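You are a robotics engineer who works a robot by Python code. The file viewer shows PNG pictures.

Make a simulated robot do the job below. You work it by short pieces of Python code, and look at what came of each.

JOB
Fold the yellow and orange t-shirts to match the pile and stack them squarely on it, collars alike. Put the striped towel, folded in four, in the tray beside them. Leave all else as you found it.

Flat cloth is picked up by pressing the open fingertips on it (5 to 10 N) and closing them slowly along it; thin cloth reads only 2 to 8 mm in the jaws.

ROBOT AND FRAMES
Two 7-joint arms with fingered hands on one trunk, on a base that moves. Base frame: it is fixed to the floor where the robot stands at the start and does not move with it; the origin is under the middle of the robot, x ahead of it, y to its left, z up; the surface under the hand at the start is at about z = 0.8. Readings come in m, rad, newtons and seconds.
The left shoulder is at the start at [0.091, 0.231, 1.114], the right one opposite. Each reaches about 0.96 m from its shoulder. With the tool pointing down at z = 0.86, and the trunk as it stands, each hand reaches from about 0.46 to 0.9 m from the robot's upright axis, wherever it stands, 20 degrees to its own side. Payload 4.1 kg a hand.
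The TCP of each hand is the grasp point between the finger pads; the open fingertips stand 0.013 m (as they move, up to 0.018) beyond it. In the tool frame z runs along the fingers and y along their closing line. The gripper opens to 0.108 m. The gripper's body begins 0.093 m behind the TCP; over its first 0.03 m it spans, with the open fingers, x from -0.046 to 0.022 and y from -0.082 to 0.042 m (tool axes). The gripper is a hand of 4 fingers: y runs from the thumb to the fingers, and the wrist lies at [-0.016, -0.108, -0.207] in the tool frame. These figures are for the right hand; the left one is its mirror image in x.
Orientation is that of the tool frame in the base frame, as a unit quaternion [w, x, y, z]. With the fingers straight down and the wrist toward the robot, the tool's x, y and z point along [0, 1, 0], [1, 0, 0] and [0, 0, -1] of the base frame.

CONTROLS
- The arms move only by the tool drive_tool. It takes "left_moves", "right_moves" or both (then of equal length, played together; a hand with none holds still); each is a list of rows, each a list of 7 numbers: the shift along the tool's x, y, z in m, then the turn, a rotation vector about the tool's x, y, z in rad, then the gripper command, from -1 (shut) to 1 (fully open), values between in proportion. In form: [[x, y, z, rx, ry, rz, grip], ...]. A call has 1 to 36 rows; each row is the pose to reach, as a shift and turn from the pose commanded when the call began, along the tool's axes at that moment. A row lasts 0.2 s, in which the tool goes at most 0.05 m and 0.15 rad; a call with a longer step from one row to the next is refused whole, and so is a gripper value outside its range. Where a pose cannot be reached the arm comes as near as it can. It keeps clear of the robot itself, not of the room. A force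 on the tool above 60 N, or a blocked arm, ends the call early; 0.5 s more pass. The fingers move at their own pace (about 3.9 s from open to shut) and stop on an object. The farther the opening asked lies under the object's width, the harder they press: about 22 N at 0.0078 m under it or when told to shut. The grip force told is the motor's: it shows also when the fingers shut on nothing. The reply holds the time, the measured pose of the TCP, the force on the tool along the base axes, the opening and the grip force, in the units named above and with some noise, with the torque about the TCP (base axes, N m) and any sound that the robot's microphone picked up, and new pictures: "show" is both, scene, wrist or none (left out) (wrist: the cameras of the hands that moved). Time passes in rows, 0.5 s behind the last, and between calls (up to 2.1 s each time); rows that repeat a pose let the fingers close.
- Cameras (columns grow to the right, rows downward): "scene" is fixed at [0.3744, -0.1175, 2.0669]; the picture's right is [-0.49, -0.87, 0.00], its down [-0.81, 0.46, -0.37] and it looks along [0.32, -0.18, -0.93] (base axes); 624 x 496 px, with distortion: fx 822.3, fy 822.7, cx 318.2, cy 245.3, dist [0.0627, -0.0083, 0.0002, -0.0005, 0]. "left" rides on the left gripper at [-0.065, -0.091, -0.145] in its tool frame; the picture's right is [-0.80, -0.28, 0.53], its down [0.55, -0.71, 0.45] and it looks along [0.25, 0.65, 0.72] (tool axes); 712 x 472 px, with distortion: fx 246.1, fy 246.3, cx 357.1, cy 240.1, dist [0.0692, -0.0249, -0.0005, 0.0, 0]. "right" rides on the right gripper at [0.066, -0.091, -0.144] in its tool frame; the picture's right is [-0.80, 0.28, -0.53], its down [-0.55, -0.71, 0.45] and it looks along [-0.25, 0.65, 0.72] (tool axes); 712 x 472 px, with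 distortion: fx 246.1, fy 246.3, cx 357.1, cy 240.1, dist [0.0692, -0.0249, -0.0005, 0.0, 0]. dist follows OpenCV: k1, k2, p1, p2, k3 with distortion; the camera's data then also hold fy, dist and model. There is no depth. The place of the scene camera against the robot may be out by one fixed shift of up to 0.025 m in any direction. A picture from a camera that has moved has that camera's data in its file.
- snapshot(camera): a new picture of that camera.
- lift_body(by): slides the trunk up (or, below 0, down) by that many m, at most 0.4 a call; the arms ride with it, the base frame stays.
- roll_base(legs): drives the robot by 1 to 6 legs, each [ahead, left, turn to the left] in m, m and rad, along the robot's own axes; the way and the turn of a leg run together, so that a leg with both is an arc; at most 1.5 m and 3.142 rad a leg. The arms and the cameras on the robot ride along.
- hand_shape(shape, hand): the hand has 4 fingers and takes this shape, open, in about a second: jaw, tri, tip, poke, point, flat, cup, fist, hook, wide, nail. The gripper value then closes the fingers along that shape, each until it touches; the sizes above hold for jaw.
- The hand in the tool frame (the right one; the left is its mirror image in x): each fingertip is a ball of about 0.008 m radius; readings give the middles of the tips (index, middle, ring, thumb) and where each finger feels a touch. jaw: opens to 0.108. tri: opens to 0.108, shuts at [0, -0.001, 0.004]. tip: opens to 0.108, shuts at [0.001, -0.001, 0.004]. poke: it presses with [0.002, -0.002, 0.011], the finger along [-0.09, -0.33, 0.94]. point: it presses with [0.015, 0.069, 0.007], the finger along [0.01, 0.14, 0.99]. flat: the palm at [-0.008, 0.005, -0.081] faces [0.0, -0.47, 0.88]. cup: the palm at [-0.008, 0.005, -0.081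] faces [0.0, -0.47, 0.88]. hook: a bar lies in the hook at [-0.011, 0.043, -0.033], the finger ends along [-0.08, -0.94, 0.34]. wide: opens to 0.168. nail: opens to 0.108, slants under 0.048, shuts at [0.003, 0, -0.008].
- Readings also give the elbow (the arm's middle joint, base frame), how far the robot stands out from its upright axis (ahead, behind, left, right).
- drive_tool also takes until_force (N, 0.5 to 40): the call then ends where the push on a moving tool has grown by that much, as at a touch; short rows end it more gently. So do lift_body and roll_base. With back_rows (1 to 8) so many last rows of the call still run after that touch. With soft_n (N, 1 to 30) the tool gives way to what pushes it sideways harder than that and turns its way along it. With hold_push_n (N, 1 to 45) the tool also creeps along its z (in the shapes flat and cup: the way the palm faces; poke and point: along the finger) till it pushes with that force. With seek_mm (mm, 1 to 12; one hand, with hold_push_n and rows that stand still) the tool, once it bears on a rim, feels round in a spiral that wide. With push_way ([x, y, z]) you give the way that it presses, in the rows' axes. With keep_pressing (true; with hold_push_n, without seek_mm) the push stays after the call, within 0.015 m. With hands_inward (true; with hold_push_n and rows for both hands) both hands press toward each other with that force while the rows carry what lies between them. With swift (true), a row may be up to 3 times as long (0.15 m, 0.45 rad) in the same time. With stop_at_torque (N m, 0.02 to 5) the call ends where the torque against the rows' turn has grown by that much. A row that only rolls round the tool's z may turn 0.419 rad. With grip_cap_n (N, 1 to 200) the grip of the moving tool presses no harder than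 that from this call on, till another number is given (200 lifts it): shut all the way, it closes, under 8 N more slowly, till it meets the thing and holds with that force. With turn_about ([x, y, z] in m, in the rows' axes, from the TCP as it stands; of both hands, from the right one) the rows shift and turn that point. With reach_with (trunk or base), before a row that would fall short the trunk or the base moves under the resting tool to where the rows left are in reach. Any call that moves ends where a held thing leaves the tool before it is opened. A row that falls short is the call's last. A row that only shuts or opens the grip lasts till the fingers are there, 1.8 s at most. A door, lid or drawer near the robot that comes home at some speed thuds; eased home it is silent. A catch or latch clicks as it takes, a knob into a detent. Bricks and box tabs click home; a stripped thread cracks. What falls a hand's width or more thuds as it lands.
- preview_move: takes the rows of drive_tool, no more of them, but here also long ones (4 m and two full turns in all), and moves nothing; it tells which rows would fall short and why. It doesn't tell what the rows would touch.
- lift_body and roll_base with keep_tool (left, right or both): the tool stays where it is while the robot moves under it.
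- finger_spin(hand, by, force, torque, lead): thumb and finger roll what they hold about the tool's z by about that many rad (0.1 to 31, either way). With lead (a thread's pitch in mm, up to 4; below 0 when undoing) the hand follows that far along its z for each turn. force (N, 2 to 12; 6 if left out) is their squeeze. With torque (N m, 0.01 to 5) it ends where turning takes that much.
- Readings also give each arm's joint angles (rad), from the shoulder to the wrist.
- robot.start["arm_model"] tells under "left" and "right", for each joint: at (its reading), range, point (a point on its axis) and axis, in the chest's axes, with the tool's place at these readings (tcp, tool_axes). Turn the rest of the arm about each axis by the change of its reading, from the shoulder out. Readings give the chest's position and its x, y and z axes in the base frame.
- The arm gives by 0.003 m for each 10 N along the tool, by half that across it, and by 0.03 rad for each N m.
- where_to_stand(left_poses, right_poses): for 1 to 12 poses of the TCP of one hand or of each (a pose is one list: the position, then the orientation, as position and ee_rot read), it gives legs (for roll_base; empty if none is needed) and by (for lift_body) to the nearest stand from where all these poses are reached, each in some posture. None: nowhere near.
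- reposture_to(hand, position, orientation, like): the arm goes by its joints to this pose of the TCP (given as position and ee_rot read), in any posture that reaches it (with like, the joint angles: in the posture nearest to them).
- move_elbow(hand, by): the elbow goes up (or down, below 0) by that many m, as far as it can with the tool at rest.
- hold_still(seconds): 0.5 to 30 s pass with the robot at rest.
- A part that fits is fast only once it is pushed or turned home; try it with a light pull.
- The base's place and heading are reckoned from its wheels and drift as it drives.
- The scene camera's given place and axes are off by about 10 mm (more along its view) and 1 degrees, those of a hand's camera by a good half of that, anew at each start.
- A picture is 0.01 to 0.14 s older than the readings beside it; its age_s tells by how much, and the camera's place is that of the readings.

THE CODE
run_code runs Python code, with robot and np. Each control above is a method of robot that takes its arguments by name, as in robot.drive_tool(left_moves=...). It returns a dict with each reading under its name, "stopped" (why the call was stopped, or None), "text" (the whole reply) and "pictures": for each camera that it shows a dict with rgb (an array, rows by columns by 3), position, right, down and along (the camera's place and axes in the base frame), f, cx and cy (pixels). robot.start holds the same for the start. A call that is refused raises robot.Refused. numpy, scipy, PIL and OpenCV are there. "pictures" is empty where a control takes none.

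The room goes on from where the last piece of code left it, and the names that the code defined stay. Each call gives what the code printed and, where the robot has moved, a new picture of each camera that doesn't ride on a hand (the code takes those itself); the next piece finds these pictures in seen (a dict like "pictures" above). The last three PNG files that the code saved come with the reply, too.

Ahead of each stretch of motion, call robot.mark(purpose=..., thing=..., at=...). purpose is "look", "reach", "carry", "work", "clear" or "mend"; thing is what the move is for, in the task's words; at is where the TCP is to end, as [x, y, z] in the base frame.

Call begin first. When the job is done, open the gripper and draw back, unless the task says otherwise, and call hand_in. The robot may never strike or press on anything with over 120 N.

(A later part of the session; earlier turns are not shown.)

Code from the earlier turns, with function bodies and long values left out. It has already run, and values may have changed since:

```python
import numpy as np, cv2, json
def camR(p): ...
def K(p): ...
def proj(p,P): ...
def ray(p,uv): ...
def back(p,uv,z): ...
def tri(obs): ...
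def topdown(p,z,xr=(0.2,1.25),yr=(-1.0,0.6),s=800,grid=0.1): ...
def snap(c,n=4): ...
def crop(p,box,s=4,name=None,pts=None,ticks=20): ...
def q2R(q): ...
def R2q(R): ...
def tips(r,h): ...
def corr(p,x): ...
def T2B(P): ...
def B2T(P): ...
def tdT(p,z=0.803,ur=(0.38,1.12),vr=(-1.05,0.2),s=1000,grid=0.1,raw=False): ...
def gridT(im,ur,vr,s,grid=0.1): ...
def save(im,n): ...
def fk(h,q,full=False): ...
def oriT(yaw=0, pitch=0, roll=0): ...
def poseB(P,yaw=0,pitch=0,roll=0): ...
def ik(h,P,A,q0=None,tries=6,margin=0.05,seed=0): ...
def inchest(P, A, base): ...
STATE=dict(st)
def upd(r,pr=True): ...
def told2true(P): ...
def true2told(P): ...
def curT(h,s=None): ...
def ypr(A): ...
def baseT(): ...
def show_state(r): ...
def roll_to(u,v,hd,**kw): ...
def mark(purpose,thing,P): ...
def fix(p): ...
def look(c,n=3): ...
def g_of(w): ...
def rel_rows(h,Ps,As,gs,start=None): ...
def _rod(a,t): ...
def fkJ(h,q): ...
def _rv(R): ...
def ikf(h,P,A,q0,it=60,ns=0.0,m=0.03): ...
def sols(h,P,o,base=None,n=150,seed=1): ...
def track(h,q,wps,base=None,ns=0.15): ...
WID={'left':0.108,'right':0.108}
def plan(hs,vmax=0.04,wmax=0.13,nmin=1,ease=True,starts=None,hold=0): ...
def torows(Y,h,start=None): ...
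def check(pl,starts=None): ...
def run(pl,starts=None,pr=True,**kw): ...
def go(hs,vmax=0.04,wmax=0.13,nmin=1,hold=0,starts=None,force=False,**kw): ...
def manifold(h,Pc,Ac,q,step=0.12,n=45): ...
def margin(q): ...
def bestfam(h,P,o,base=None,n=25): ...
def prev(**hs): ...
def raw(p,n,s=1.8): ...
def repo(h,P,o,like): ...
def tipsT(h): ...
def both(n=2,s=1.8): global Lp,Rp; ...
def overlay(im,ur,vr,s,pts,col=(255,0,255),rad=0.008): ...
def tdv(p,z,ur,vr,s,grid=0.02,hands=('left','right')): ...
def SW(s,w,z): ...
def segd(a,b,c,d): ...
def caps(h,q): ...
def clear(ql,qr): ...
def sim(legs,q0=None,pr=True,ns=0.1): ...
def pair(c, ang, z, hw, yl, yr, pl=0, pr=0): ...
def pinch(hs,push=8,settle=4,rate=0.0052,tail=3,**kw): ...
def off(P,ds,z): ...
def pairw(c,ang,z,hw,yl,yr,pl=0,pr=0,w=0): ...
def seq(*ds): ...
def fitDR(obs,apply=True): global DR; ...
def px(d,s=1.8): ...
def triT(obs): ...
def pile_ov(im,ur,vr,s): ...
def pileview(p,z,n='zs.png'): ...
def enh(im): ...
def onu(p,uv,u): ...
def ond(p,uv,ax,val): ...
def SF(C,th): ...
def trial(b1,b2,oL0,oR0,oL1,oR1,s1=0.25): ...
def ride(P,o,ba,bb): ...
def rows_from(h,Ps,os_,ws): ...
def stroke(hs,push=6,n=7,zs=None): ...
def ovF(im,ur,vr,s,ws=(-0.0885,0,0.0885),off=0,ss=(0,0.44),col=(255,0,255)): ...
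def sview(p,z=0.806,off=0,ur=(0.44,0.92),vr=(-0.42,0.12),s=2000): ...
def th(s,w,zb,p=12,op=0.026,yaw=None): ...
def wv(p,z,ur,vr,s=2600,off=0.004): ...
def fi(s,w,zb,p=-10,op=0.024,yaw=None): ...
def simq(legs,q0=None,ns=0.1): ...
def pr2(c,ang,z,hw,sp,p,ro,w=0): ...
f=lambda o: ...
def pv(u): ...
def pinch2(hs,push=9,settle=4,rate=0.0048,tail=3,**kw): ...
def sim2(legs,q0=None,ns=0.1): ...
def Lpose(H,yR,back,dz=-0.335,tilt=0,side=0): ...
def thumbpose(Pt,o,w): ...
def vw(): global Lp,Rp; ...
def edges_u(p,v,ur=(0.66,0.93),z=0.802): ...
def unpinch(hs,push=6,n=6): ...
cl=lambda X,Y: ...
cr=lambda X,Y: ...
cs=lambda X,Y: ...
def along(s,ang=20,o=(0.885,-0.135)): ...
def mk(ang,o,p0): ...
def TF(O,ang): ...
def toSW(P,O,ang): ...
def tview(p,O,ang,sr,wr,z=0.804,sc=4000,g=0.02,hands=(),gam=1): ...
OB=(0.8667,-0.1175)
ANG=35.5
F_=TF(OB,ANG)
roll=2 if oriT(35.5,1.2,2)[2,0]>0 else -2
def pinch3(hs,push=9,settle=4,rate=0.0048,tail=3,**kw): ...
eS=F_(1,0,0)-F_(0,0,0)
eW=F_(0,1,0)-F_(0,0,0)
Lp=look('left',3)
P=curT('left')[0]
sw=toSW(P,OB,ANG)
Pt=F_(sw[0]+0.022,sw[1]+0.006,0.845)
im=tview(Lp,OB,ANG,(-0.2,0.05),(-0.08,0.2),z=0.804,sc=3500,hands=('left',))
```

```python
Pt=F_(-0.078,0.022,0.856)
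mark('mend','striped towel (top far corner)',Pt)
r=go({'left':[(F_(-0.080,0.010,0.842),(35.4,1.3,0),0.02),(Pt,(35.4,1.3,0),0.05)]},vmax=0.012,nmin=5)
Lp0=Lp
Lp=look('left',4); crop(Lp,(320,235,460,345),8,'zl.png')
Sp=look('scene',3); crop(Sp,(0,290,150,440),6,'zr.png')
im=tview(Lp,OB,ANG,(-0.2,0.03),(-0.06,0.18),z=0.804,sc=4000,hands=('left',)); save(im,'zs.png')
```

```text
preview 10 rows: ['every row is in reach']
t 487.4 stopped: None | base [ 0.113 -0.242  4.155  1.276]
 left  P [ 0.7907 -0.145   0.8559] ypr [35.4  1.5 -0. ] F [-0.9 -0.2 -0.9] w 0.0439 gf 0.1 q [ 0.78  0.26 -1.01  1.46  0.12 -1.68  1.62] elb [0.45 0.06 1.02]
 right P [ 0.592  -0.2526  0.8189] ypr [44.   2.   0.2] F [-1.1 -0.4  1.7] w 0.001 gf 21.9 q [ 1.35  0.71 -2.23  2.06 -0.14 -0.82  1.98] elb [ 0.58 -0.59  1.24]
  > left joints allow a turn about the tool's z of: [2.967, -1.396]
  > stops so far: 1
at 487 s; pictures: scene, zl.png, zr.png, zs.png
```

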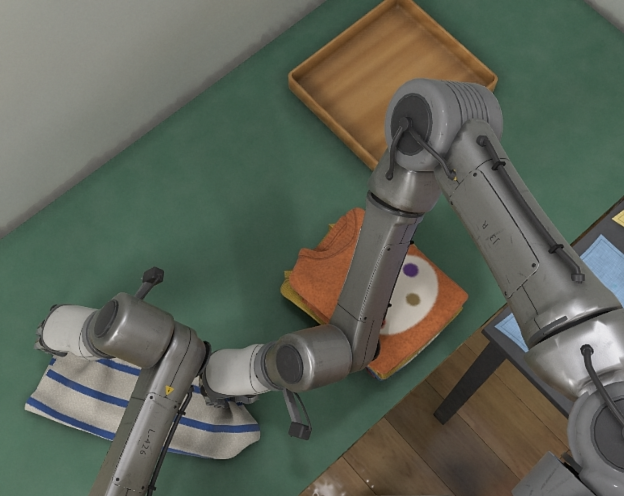

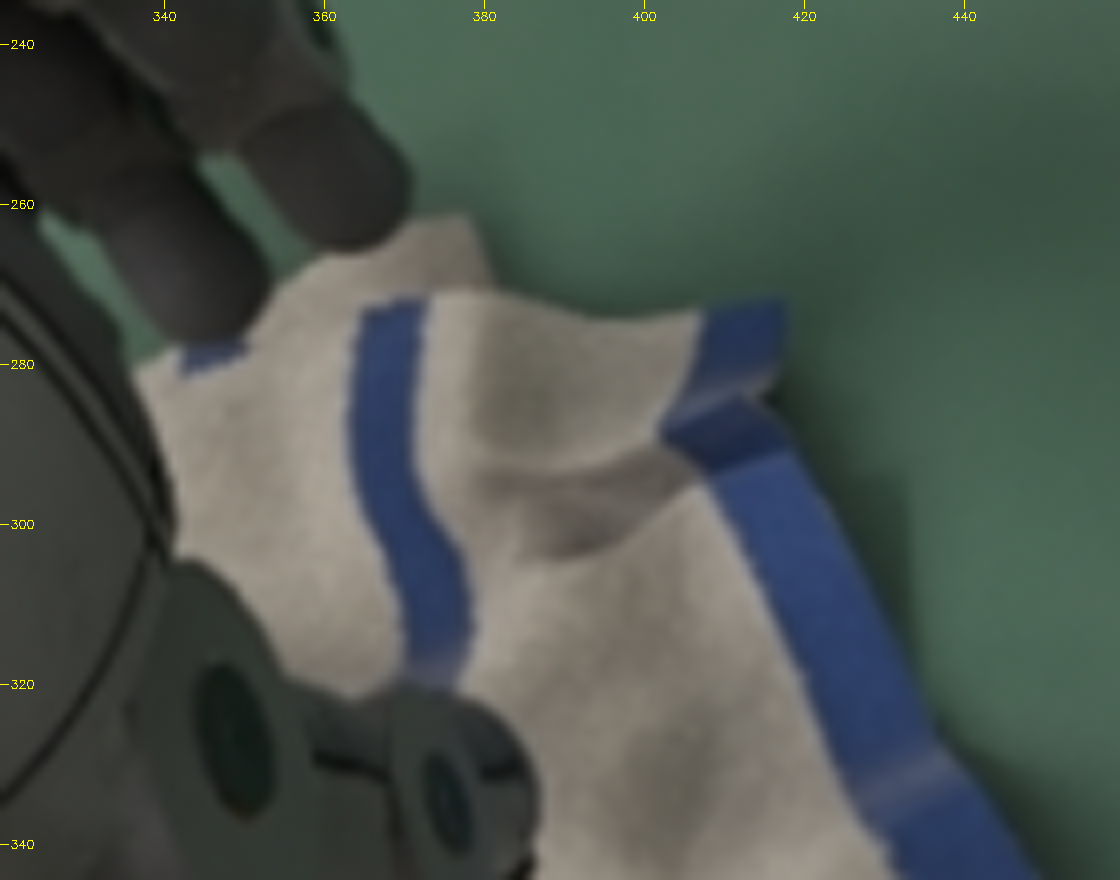

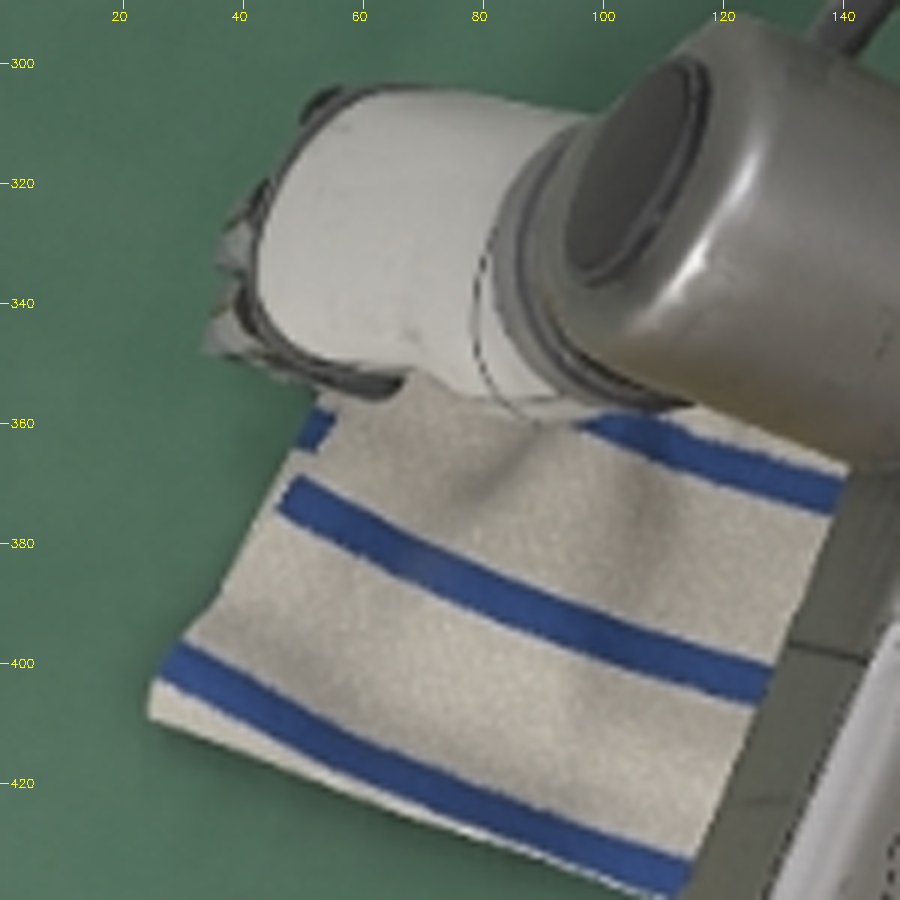

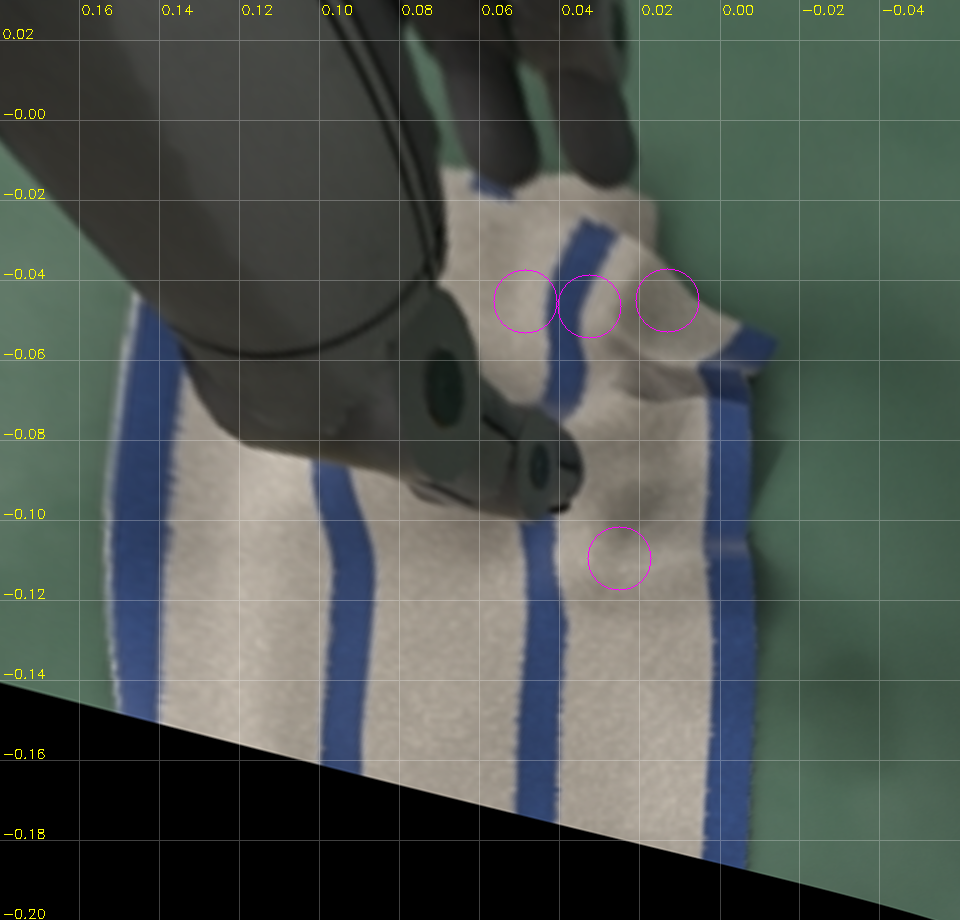

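```python
tipL=np.array(STATE['left_fingertips']); print(tipL, WID)
o=(35.5,-8,9); A=oriT(*o)
def tcp_for(tipP,A,tip): return np.array(tipP)-A@tip
P1=tcp_for(F_(-0.055,0.003,0.826),A,tipL[0]); P2=tcp_for(F_(-0.055,0.003,0.8105),A,tipL[0]); P3=tcp_for(F_(-0.010,0.007,0.8105),A,tipL[0])
print(np.round(P2+tipL@A.T,4), toSW(P2+tipL@A.T,OB,ANG))
pl=plan({'left':[(P1,o,WID['left'])]},vmax=0.014,wmax=0.06,nmin=4); check(pl)
check(plan({'left':[(P1,o,None),(P2,o,None),(P3,o,None)]},vmax=0.014))
```

```text
[[-0.0085  0.0326  0.0045]
 [ 0.011   0.0311  0.0038]
 [ 0.0269  0.0324  0.0004]
 [ 0.0033 -0.0318  0.0031]] {'left': np.float64(0.05), 'right': np.float64(0.0)}
[[ 0.8202 -0.147   0.8105]
 [ 0.8083 -0.132   0.8144]
 [ 0.8012 -0.1184  0.82  ]
 [ 0.762  -0.1745  0.8227]] [[-0.055   0.003 ]
 [-0.056   0.0222]
 [-0.0539  0.0373]
 [-0.1183  0.0144]]
preview 5 rows: ['every row is in reach']
preview 7 rows: ['every row is in reach']
at 487 s; pictures: scene
```

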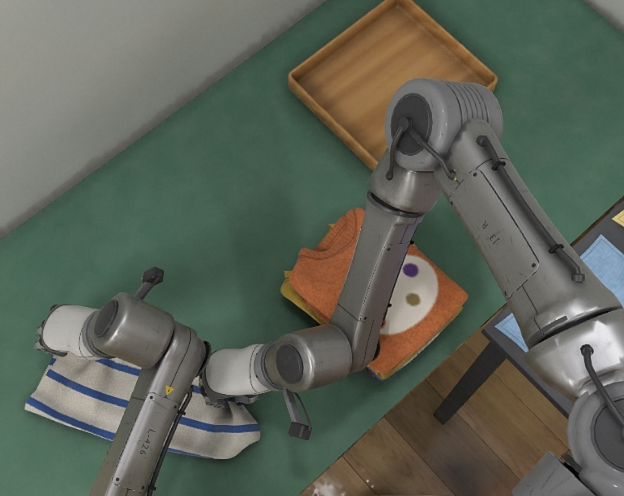

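```python
mark('mend','striped towel (smooth the far corner)',P3)
r=run(pl)
Ac=curT('left')[1]
Ps=[(P1+P2)/2,P2,P2,P2,P2]; n=6
for i in range(1,n+1):
    t=i/n; t=t-0.3*np.sin(2*np.pi*t)/(2*np.pi); Ps.append(P2+(P3-P2)*t)
Ps+=Ps[-1:]
rows=rows_from('left',Ps,[o]*len(Ps),[WID['left']]*len(Ps))
r=upd(robot.drive_tool(left_moves=rows,hold_push_n=5,push_way=[float(x) for x in Ac.T@[0,0,-1]]))
print(np.round(toSW(tipsT('left'),OB,ANG),4), tipsT('left')[:,2])
Lp=look('left',3); raw(Lp,'zl.png',1.8)
im=tview(Lp,OB,ANG,(-0.2,0.03),(-0.06,0.18),z=0.804,sc=4000,hands=('left',)); save(im,'zs.png')
```

```text
t 488.9 stopped: None | base [ 0.113 -0.242  4.27   1.276]
 left  P [ 0.7902 -0.1591  0.8367] ypr [35.6 -8.   9.1] F [-0.4  0.9  0.2] w 0.0462 gf 0.1 q [ 0.87  0.16 -0.98  1.25  0.3  -1.73  1.49] elb [0.48 0.02 1.04]
 right P [ 0.592  -0.2527  0.819 ] ypr [44.   2.   0.2] F [-1.2 -0.3  1.8] w 0.001 gf 22.1 q [ 1.35  0.71 -2.23  2.06 -0.14 -0.82  1.98] elb [ 0.58 -0.59  1.24]
  > left joints allow a turn about the tool's z of: [2.269, -0.873]
  > stops so far: 1
t 491.8 stopped: None | base [ 0.113 -0.242  4.27   1.276]
 left  P [ 0.8244 -0.1307  0.8198] ypr [35.3 -7.7  8.8] F [-0.8 -0.8  4.7] w 0.0498 gf 0.2 q [ 0.91  0.16 -0.97  1.09  0.31 -1.59  1.44] elb [0.49 0.01 1.05]
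 right P [ 0.5917 -0.2527  0.8195] ypr [44.   2.   0.2] F [-0.2 -1.5  2.9] w 0.001 gf 21.7 q [ 1.35  0.71 -2.23  2.06 -0.14 -0.82  1.98] elb [ 0.58 -0.59  1.24]
  > left_touch: [[-0.0121, 0.035, 0.0126], -, -, -]
  > left joints allow a turn about the tool's z of: [1.92, -0.524]
  > stops so far: 1
[[-0.0093  0.0054]
 [-0.011   0.0237]
 [-0.0093  0.0413]
 [-0.0748  0.0177]] [0.8103 0.8134 0.8195 0.8219]
at 492 s; pictures: scene, zl.png, zs.png
```

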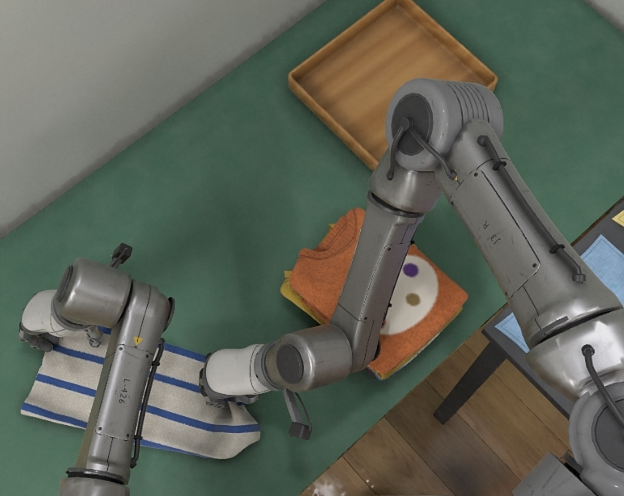

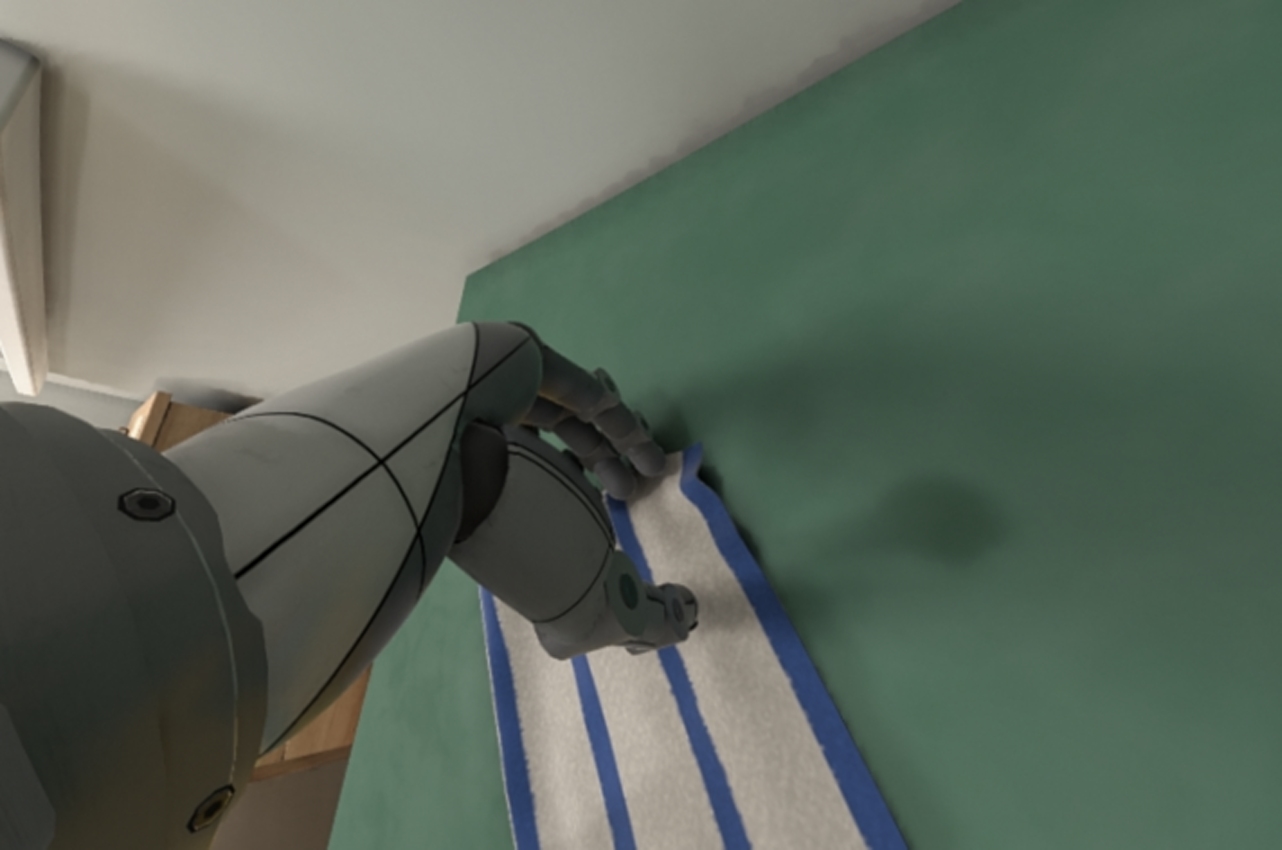

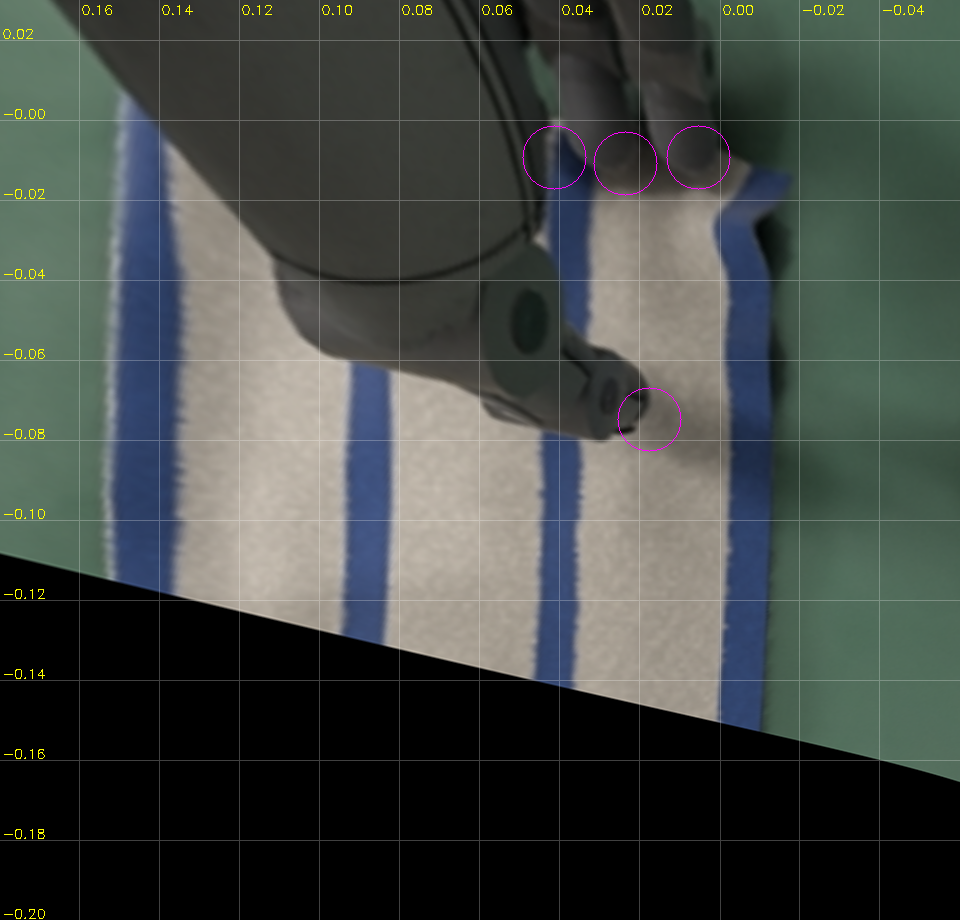

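```python
Rp=look('right',4); crop(Rp,(230,170,450,340),5,'zr.png')
im=tview(Rp,OB,ANG,(-0.42,-0.16),(-0.06,0.2),z=0.806,sc=3500,hands=('right',)); save(im,'zs.png')
print(np.round(toSW(tipsT('right'),OB,ANG),4), tipsT('right')[:,2])
Sp=look('scene',4); crop(Sp,(150,330,290,480),6,'zl.png')
```

```text
[[-0.2941  0.0617]
 [-0.2918  0.04  ]
 [-0.2946  0.0234]
 [-0.3049  0.0513]] [0.8161 0.8162 0.8191 0.8169]
at 492 s; pictures: zr.png, zs.png, zl.png
```

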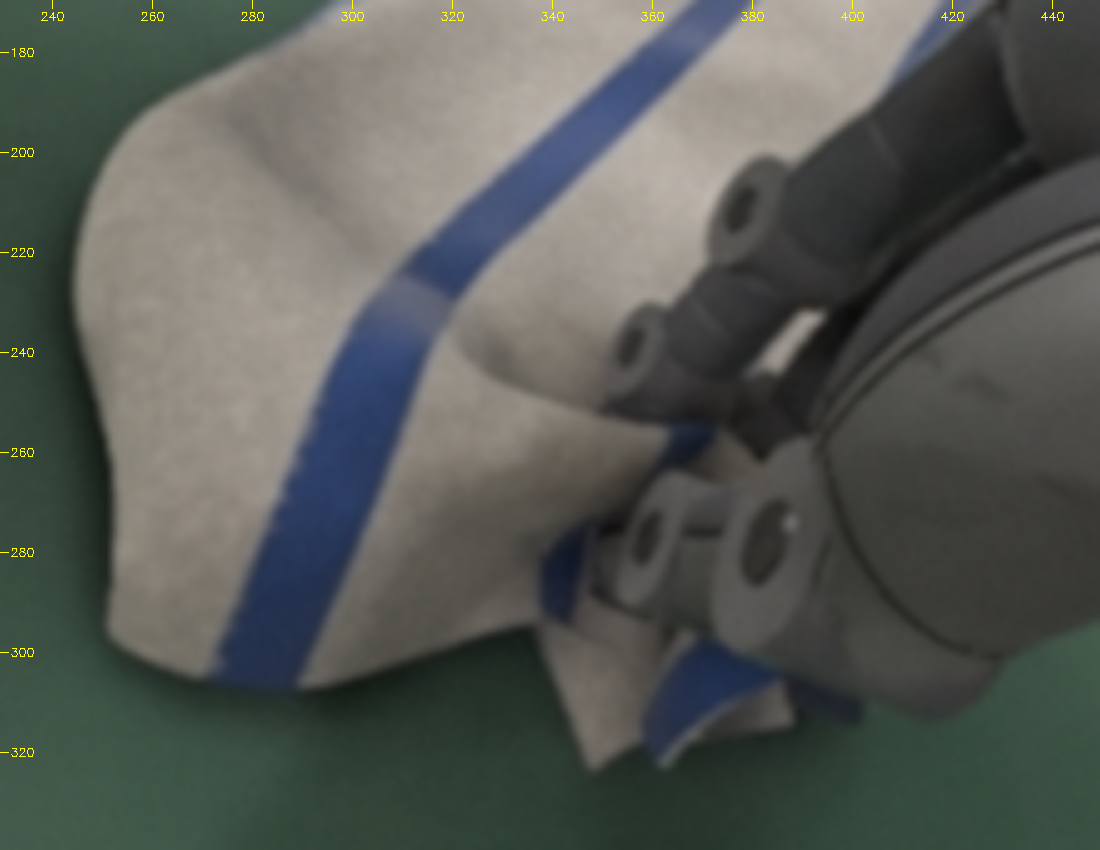

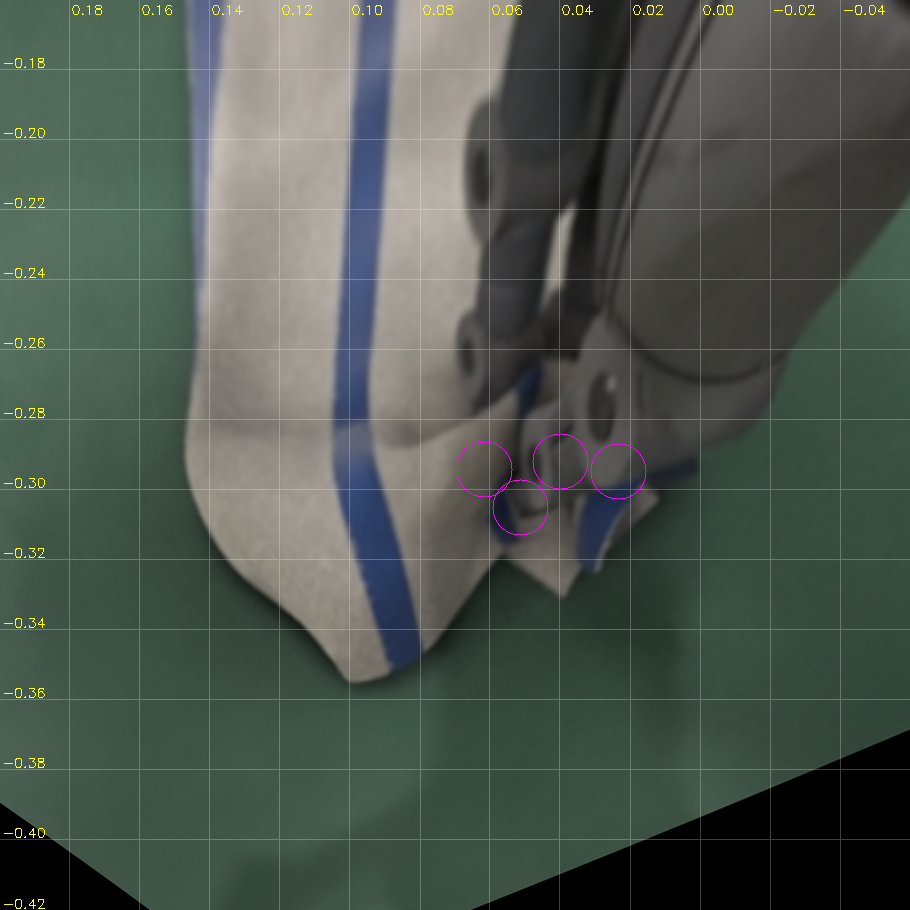

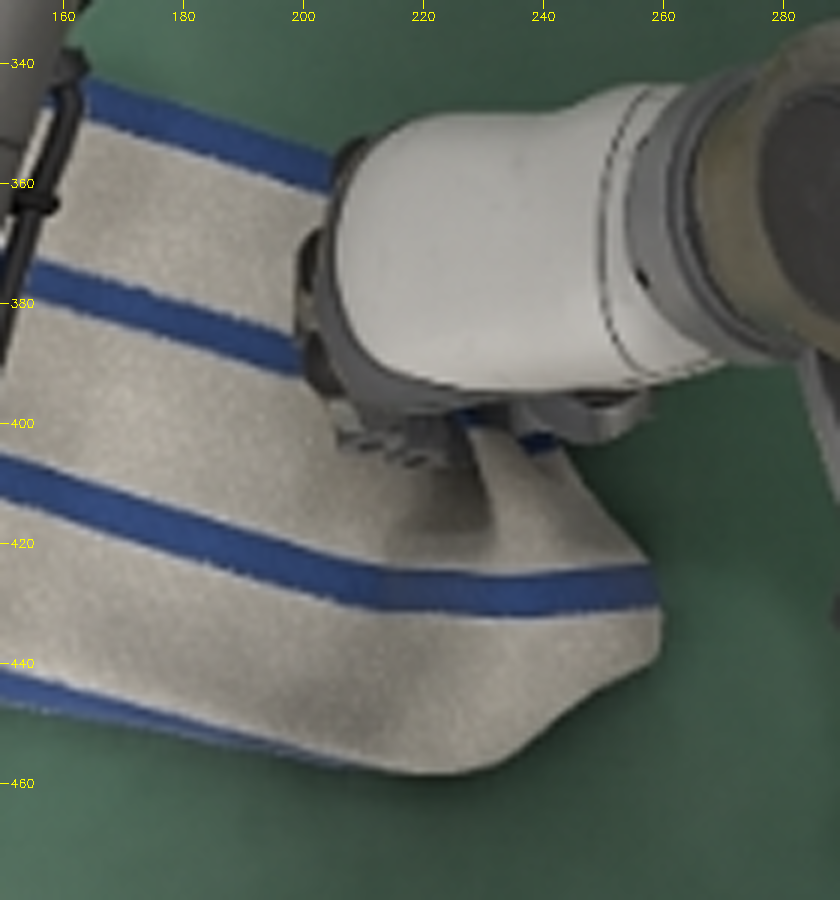

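```python
P0,A0=curT('right'); sw0=toSW(P0,OB,ANG); print(sw0)
w1=0.058
Ps=[];os_=[];ws=[]
for k in range(3):
    Ps.append(F_(sw0[0],sw0[1],0.817)); os_.append((44,2,0)); ws.append(0.0)
n=10
for k in range(1,n+1):
    t=k/n; w=0.004+(w1-0.004)*t; yaw=44-7*t
    Ps.append(F_(sw0[0]-(w-0.004)/2,sw0[1]-0.001*t,0.817)); os_.append((yaw,2,0)); ws.append(w)
Ps+=Ps[-1:]; os_+=os_[-1:]; ws+=ws[-1:]
mark('clear','striped towel (spread the near end)',Ps[-1])
rows=rows_from('right',Ps,os_,ws)
r=upd(robot.drive_tool(right_moves=rows,hold_push_n=7)); WID['right']=w1
Rp=look('right',4); crop(Rp,(200,150,450,360),4.5,'zr.png')
im=tview(Rp,OB,ANG,(-0.42,-0.16),(-0.06,0.2),z=0.806,sc=3500,hands=('right',)); save(im,'zs.png')
print(np.round(toSW(tipsT('right'),OB,ANG),4), tipsT('right')[:,2])
```

```text
[-0.3024  0.0496]
t 495.1 stopped: None | base [ 0.113 -0.242  4.27   1.276]
 left  P [ 0.8249 -0.13    0.8189] ypr [35.4 -7.8  8.8] F [0.1 0.4 3.4] w 0.0498 gf 0.0 q [ 0.91  0.17 -0.97  1.09  0.31 -1.59  1.44] elb [0.49 0.02 1.05]
 right P [ 0.5703 -0.2695  0.817 ] ypr [36.9  2.2 -0. ] F [-0.5  0.5  0.9] w 0.0531 gf 0.1 q [ 1.29  0.73 -2.22  2.15 -0.14 -0.99  2.02] elb [ 0.57 -0.61  1.22]
  > right joints allow a turn about the tool's z of: [1.571, -2.269]
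  > stops so far: 1
[[-0.2934  0.0585]
 [-0.2924  0.0391]
 [-0.2928  0.0228]
 [-0.3654  0.044 ]] [0.8136 0.8148 0.817  0.8128]
at 495 s; pictures: scene, zr.png, zs.png
```

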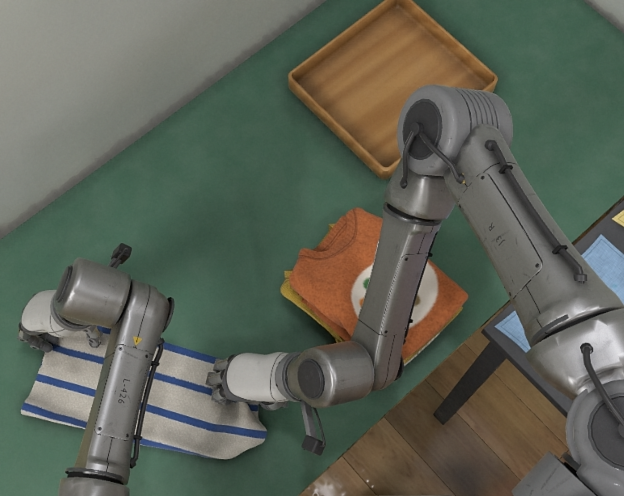

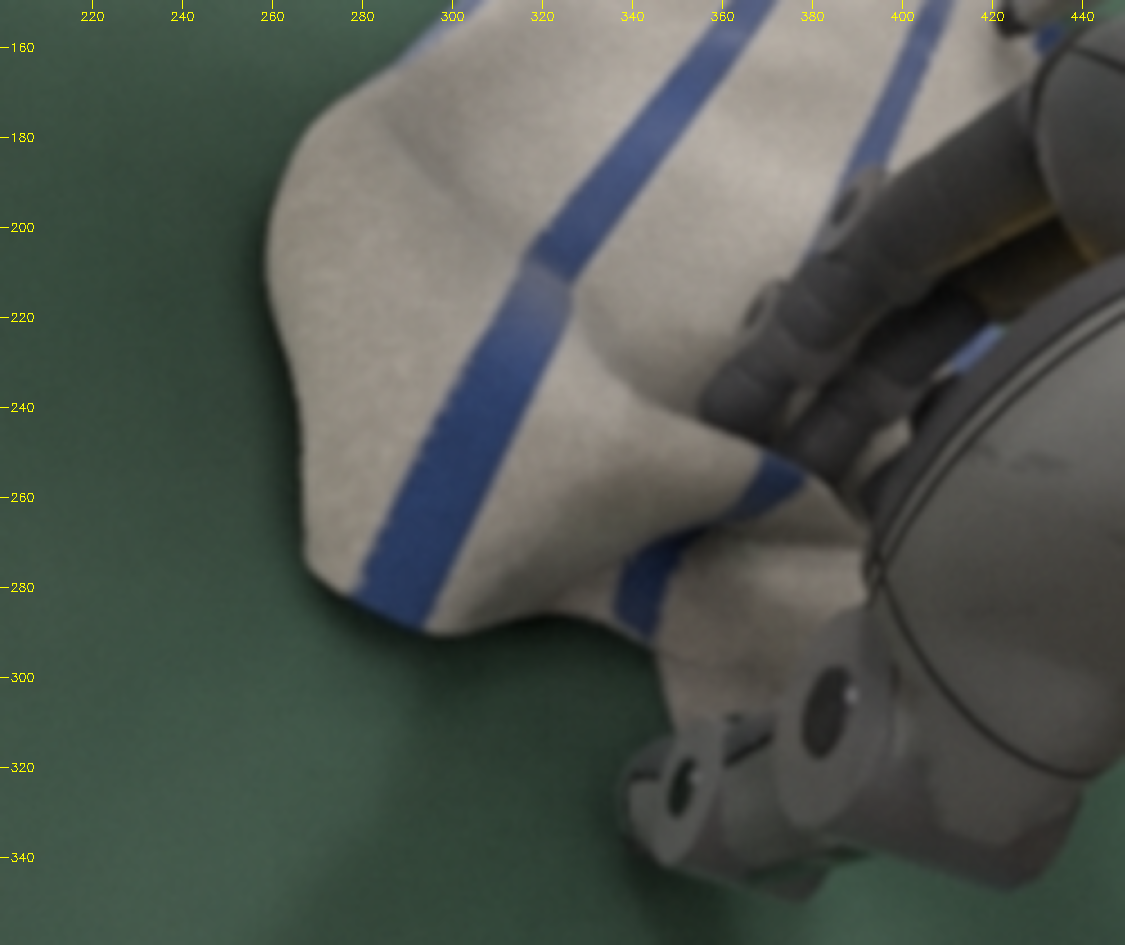

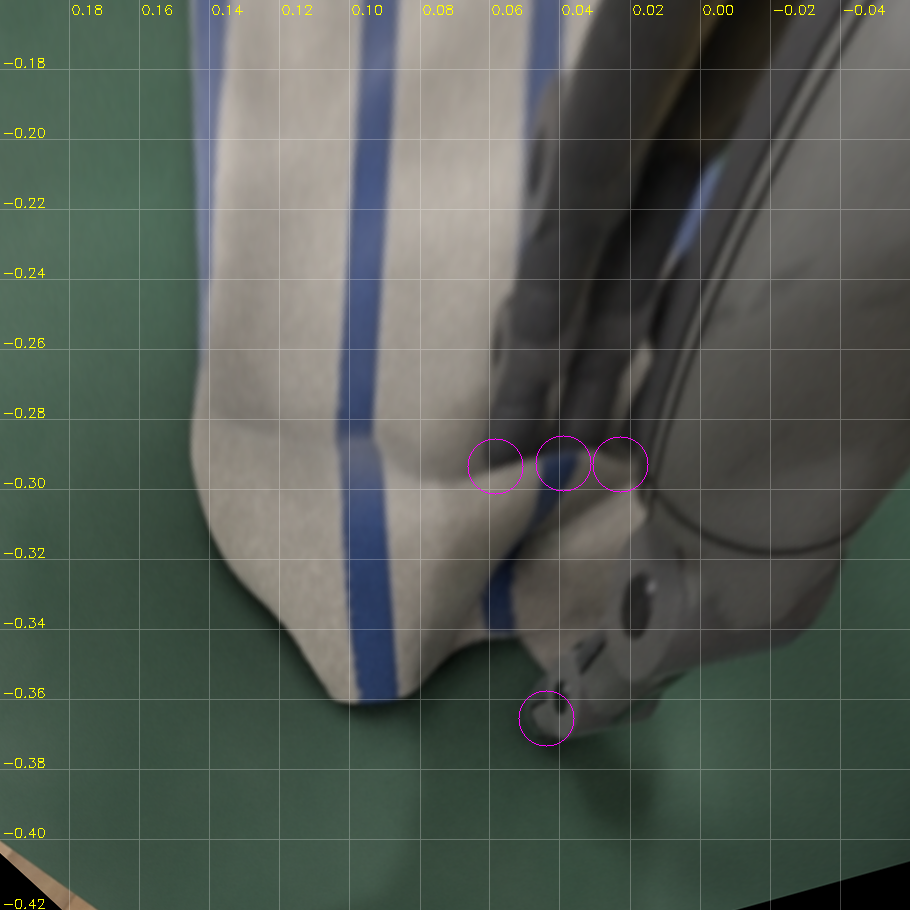

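```python
Pt=F_(-0.335,0.045,0.875)
mark('clear','striped towel',Pt)
r=go({'right':[(Pt,(36.5,2,0),0.058)]},vmax=0.018,nmin=4)
Rp0=Rp
Rp=look('right',4); crop(Rp,(230,190,450,380),5,'zr.png')
im=tview(Rp,OB,ANG,(-0.42,-0.16),(-0.06,0.2),z=0.806,sc=3500,hands=('right',)); save(im,'zs.png')
Sp=look('scene',4); crop(Sp,(150,330,310,480),6,'zl.png')
```

```text
preview 4 rows: ['every row is in reach']
t 497.1 stopped: None | base [ 0.113 -0.242  4.155  1.276]
 left  P [ 0.8251 -0.1299  0.8195] ypr [35.3 -7.7  8.8] F [ 0.5 -0.4  5.3] w 0.0492 gf 0.1 q [ 0.91  0.17 -0.97  1.09  0.31 -1.58  1.44] elb [0.49 0.02 1.05]
 right P [ 0.5684 -0.274   0.8743] ypr [36.9  1.7  0. ] F [-0.3 -1.5  2. ] w 0.0541 gf 0.1 q [ 1.4   0.79 -2.22  2.29 -0.05 -1.02  1.99] elb [ 0.57 -0.62  1.27]
  > left_touch: [[-0.0128, 0.0342, 0.0125], -, -, -]
  > right joints allow a turn about the tool's z of: [1.396, -2.618]
  > stops so far: 1
at 497 s; pictures: scene, zr.png, zs.png, zl.png
```

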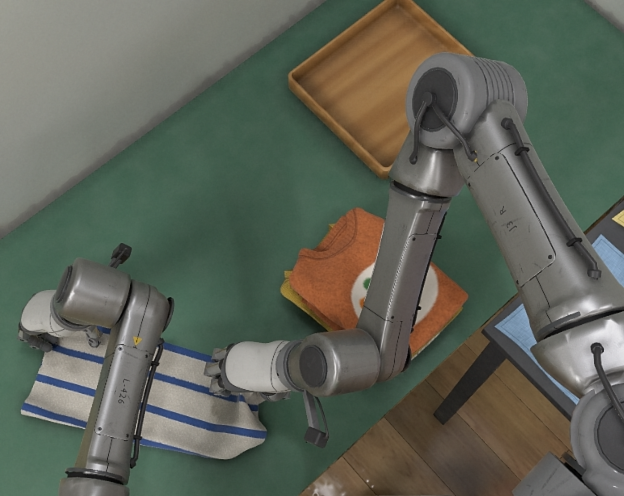

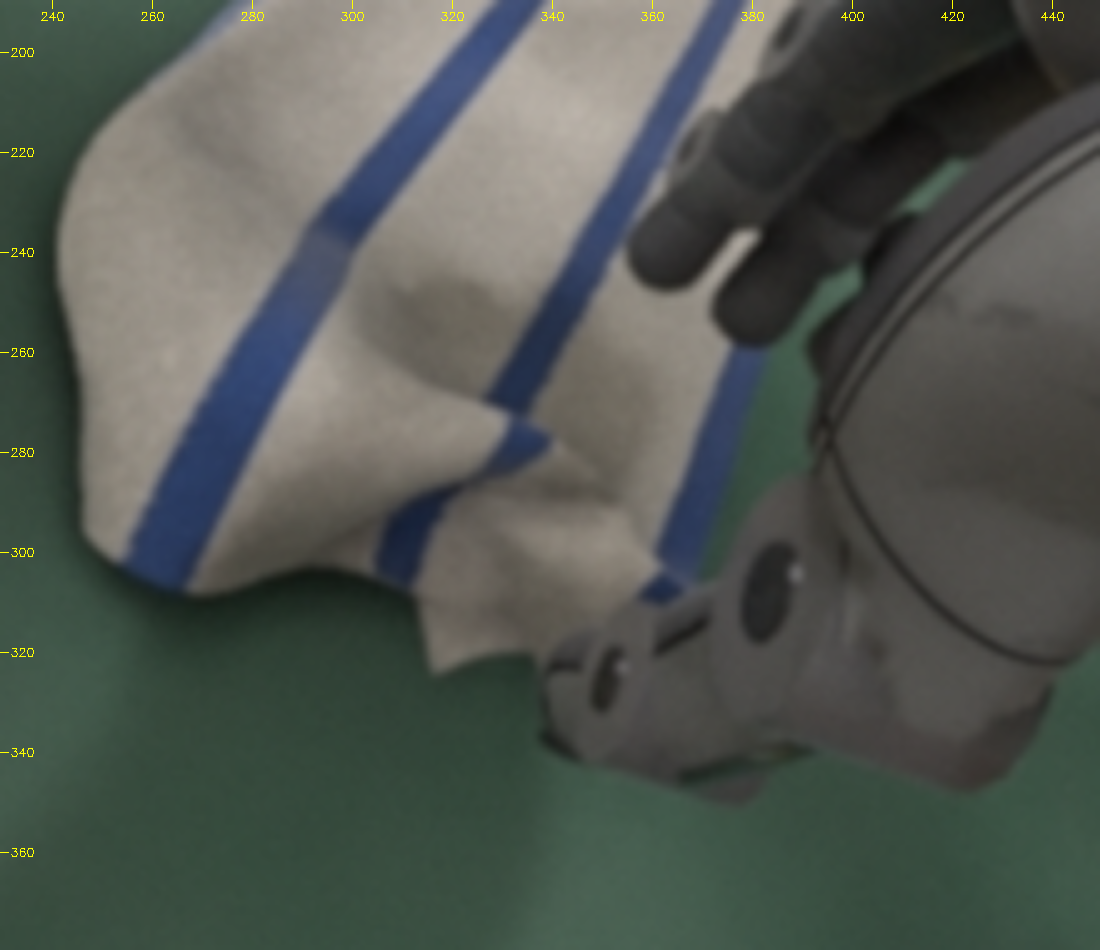

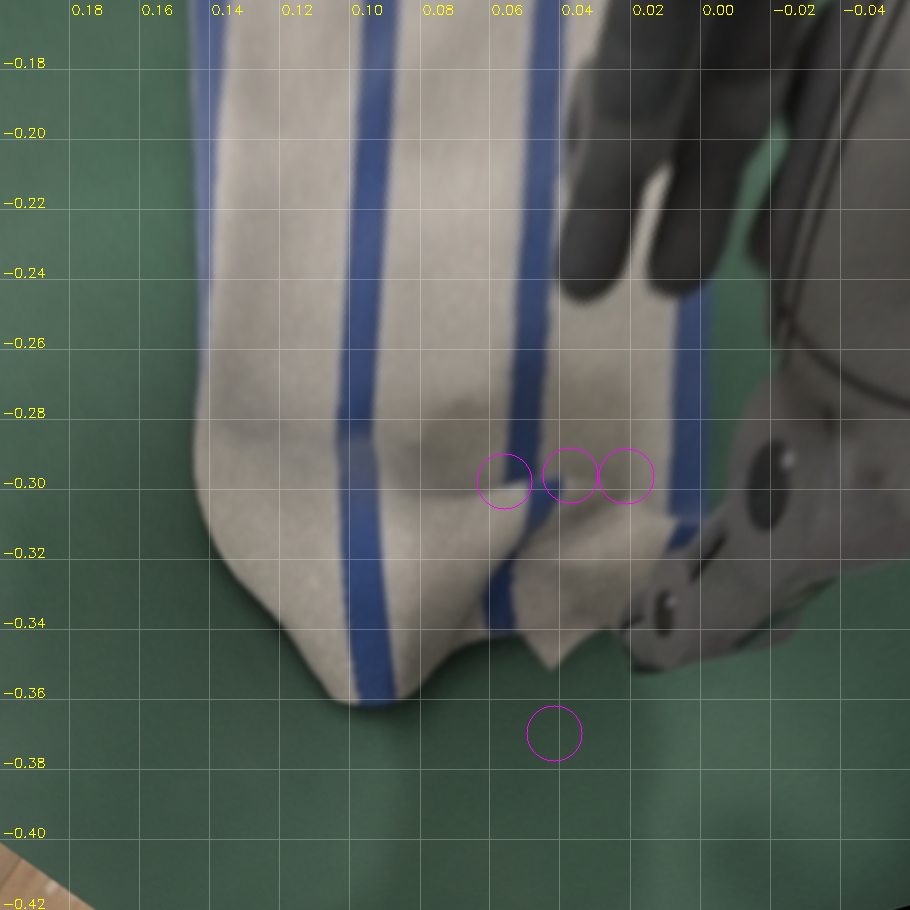

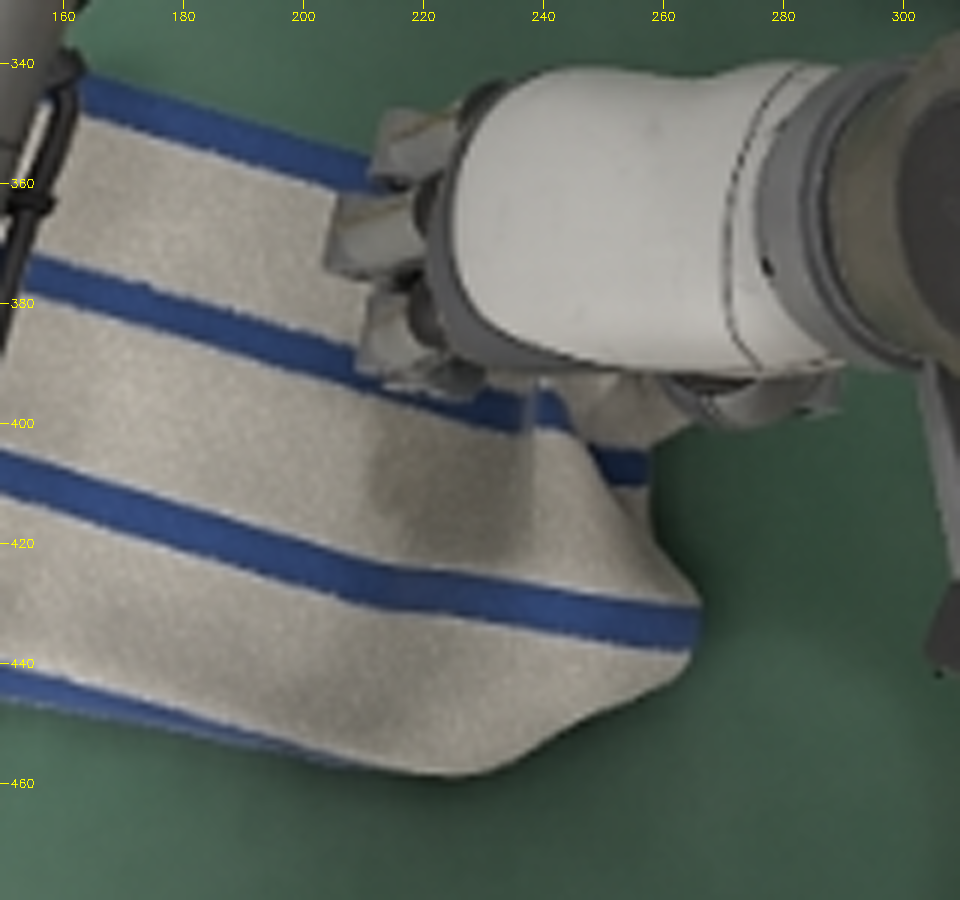

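```python
def rep(n,l):
    o_=triT(l); P=o_[0] if isinstance(o_,tuple) else o_; print(n, np.round(toSW(P,OB,ANG),3), round(float(P[2]),3), o_[1] if isinstance(o_,tuple) else '')
rep('stripe3 end',[(Rp,(260.5,305.5)),(Sp,(266,434)),(Rp0,(286,286))])
rep('stripe3 end R only',[(Rp,(260.5,305.5)),(Rp0,(286,286))])
rep('corner left of stripe3',[(Rp,(246.5,296)),(Sp,(263,441)),(Rp0,(267.5,275))])
rep('ridge peak',[(Rp,(335,275)),(Sp,(239,398)),(Rp0,(373,253))])
rep('stripe2 end',[(Rp,(309,306)),(Sp,(257,407.5)),(Rp0,(340.5,289.5))])
```

```text
stripe3 end [-0.362  0.092] 0.81 [0.0001 0.     0.0001]
stripe3 end R only [-0.363  0.092] 0.811 [0.0001 0.0001]
corner left of stripe3 [-0.36   0.104] 0.808 [0.0007 0.0016 0.001 ]
ridge peak [-0.312  0.052] 0.827 [0.0002 0.0009 0.0008]
stripe2 end [-0.339  0.056] 0.803 [0.0007 0.0007 0.0001]
at 497 s; pictures: none, as the robot has not moved
```

```python
o=(30,-8,0); A=oriT(*o)
tipR=np.array([[0.009,0.028,0.0045],[-0.0105,0.027,0.004],[-0.027,0.028,0.0004],[-0.003,-0.027,0.003]])
P1=tcp_for(F_(-0.333,0.040,0.842),A,tipR[1])
mark('work','striped towel (smooth the near end)',tcp_for(F_(-0.370,0.040,0.813),A,tipR[1]))
r=go({'right':[(P1,o,0.04)]},vmax=0.014,wmax=0.06,nmin=4)
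print(np.round(toSW(tipsT('right'),OB,ANG),4), tipsT('right')[:,2])
Rp0=Rp
Rp=look('right',4); crop(Rp,(230,150,450,340),5,'zr.png')
im=tview(Rp,OB,ANG,(-0.42,-0.22),(-0.04,0.18),z=0.805,sc=4500,hands=('right',)); save(im,'zs.png')
Sp=look('scene',4); crop(Sp,(170,330,330,480),6,'zl.png')
```

```text
preview 4 rows: ['every row is in reach']
t 498.4 stopped: None | base [ 0.113 -0.242  4.155  1.277]
 left  P [ 0.825  -0.1298  0.8195] ypr [35.4 -7.7  8.8] F [ 0.  -0.5  5.6] w 0.0492 gf 0.0 q [ 0.91  0.16 -0.97  1.08  0.31 -1.58  1.44] elb [0.49 0.01 1.06]
 right P [ 0.5441 -0.2823  0.8504] ypr [29.9 -7.8 -0. ] F [-0.3 -1.   1.7] w 0.038 gf 0.0 q [ 1.42  0.72 -2.23  2.3   0.18 -1.07  2.04] elb [ 0.58 -0.59  1.26]
  > left_touch: [[-0.0137, 0.0338, 0.0126], -, -, -]
  > right joints allow a turn about the tool's z of: [1.396, -2.269]
  > stops so far: 1
[[-0.3345  0.0587]
 [-0.3318  0.0411]
 [-0.3326  0.0238]
 [-0.3796  0.0542]] [0.8433 0.842  0.8456 0.8518]
at 498 s; pictures: scene, zr.png, zs.png, zl.png
```

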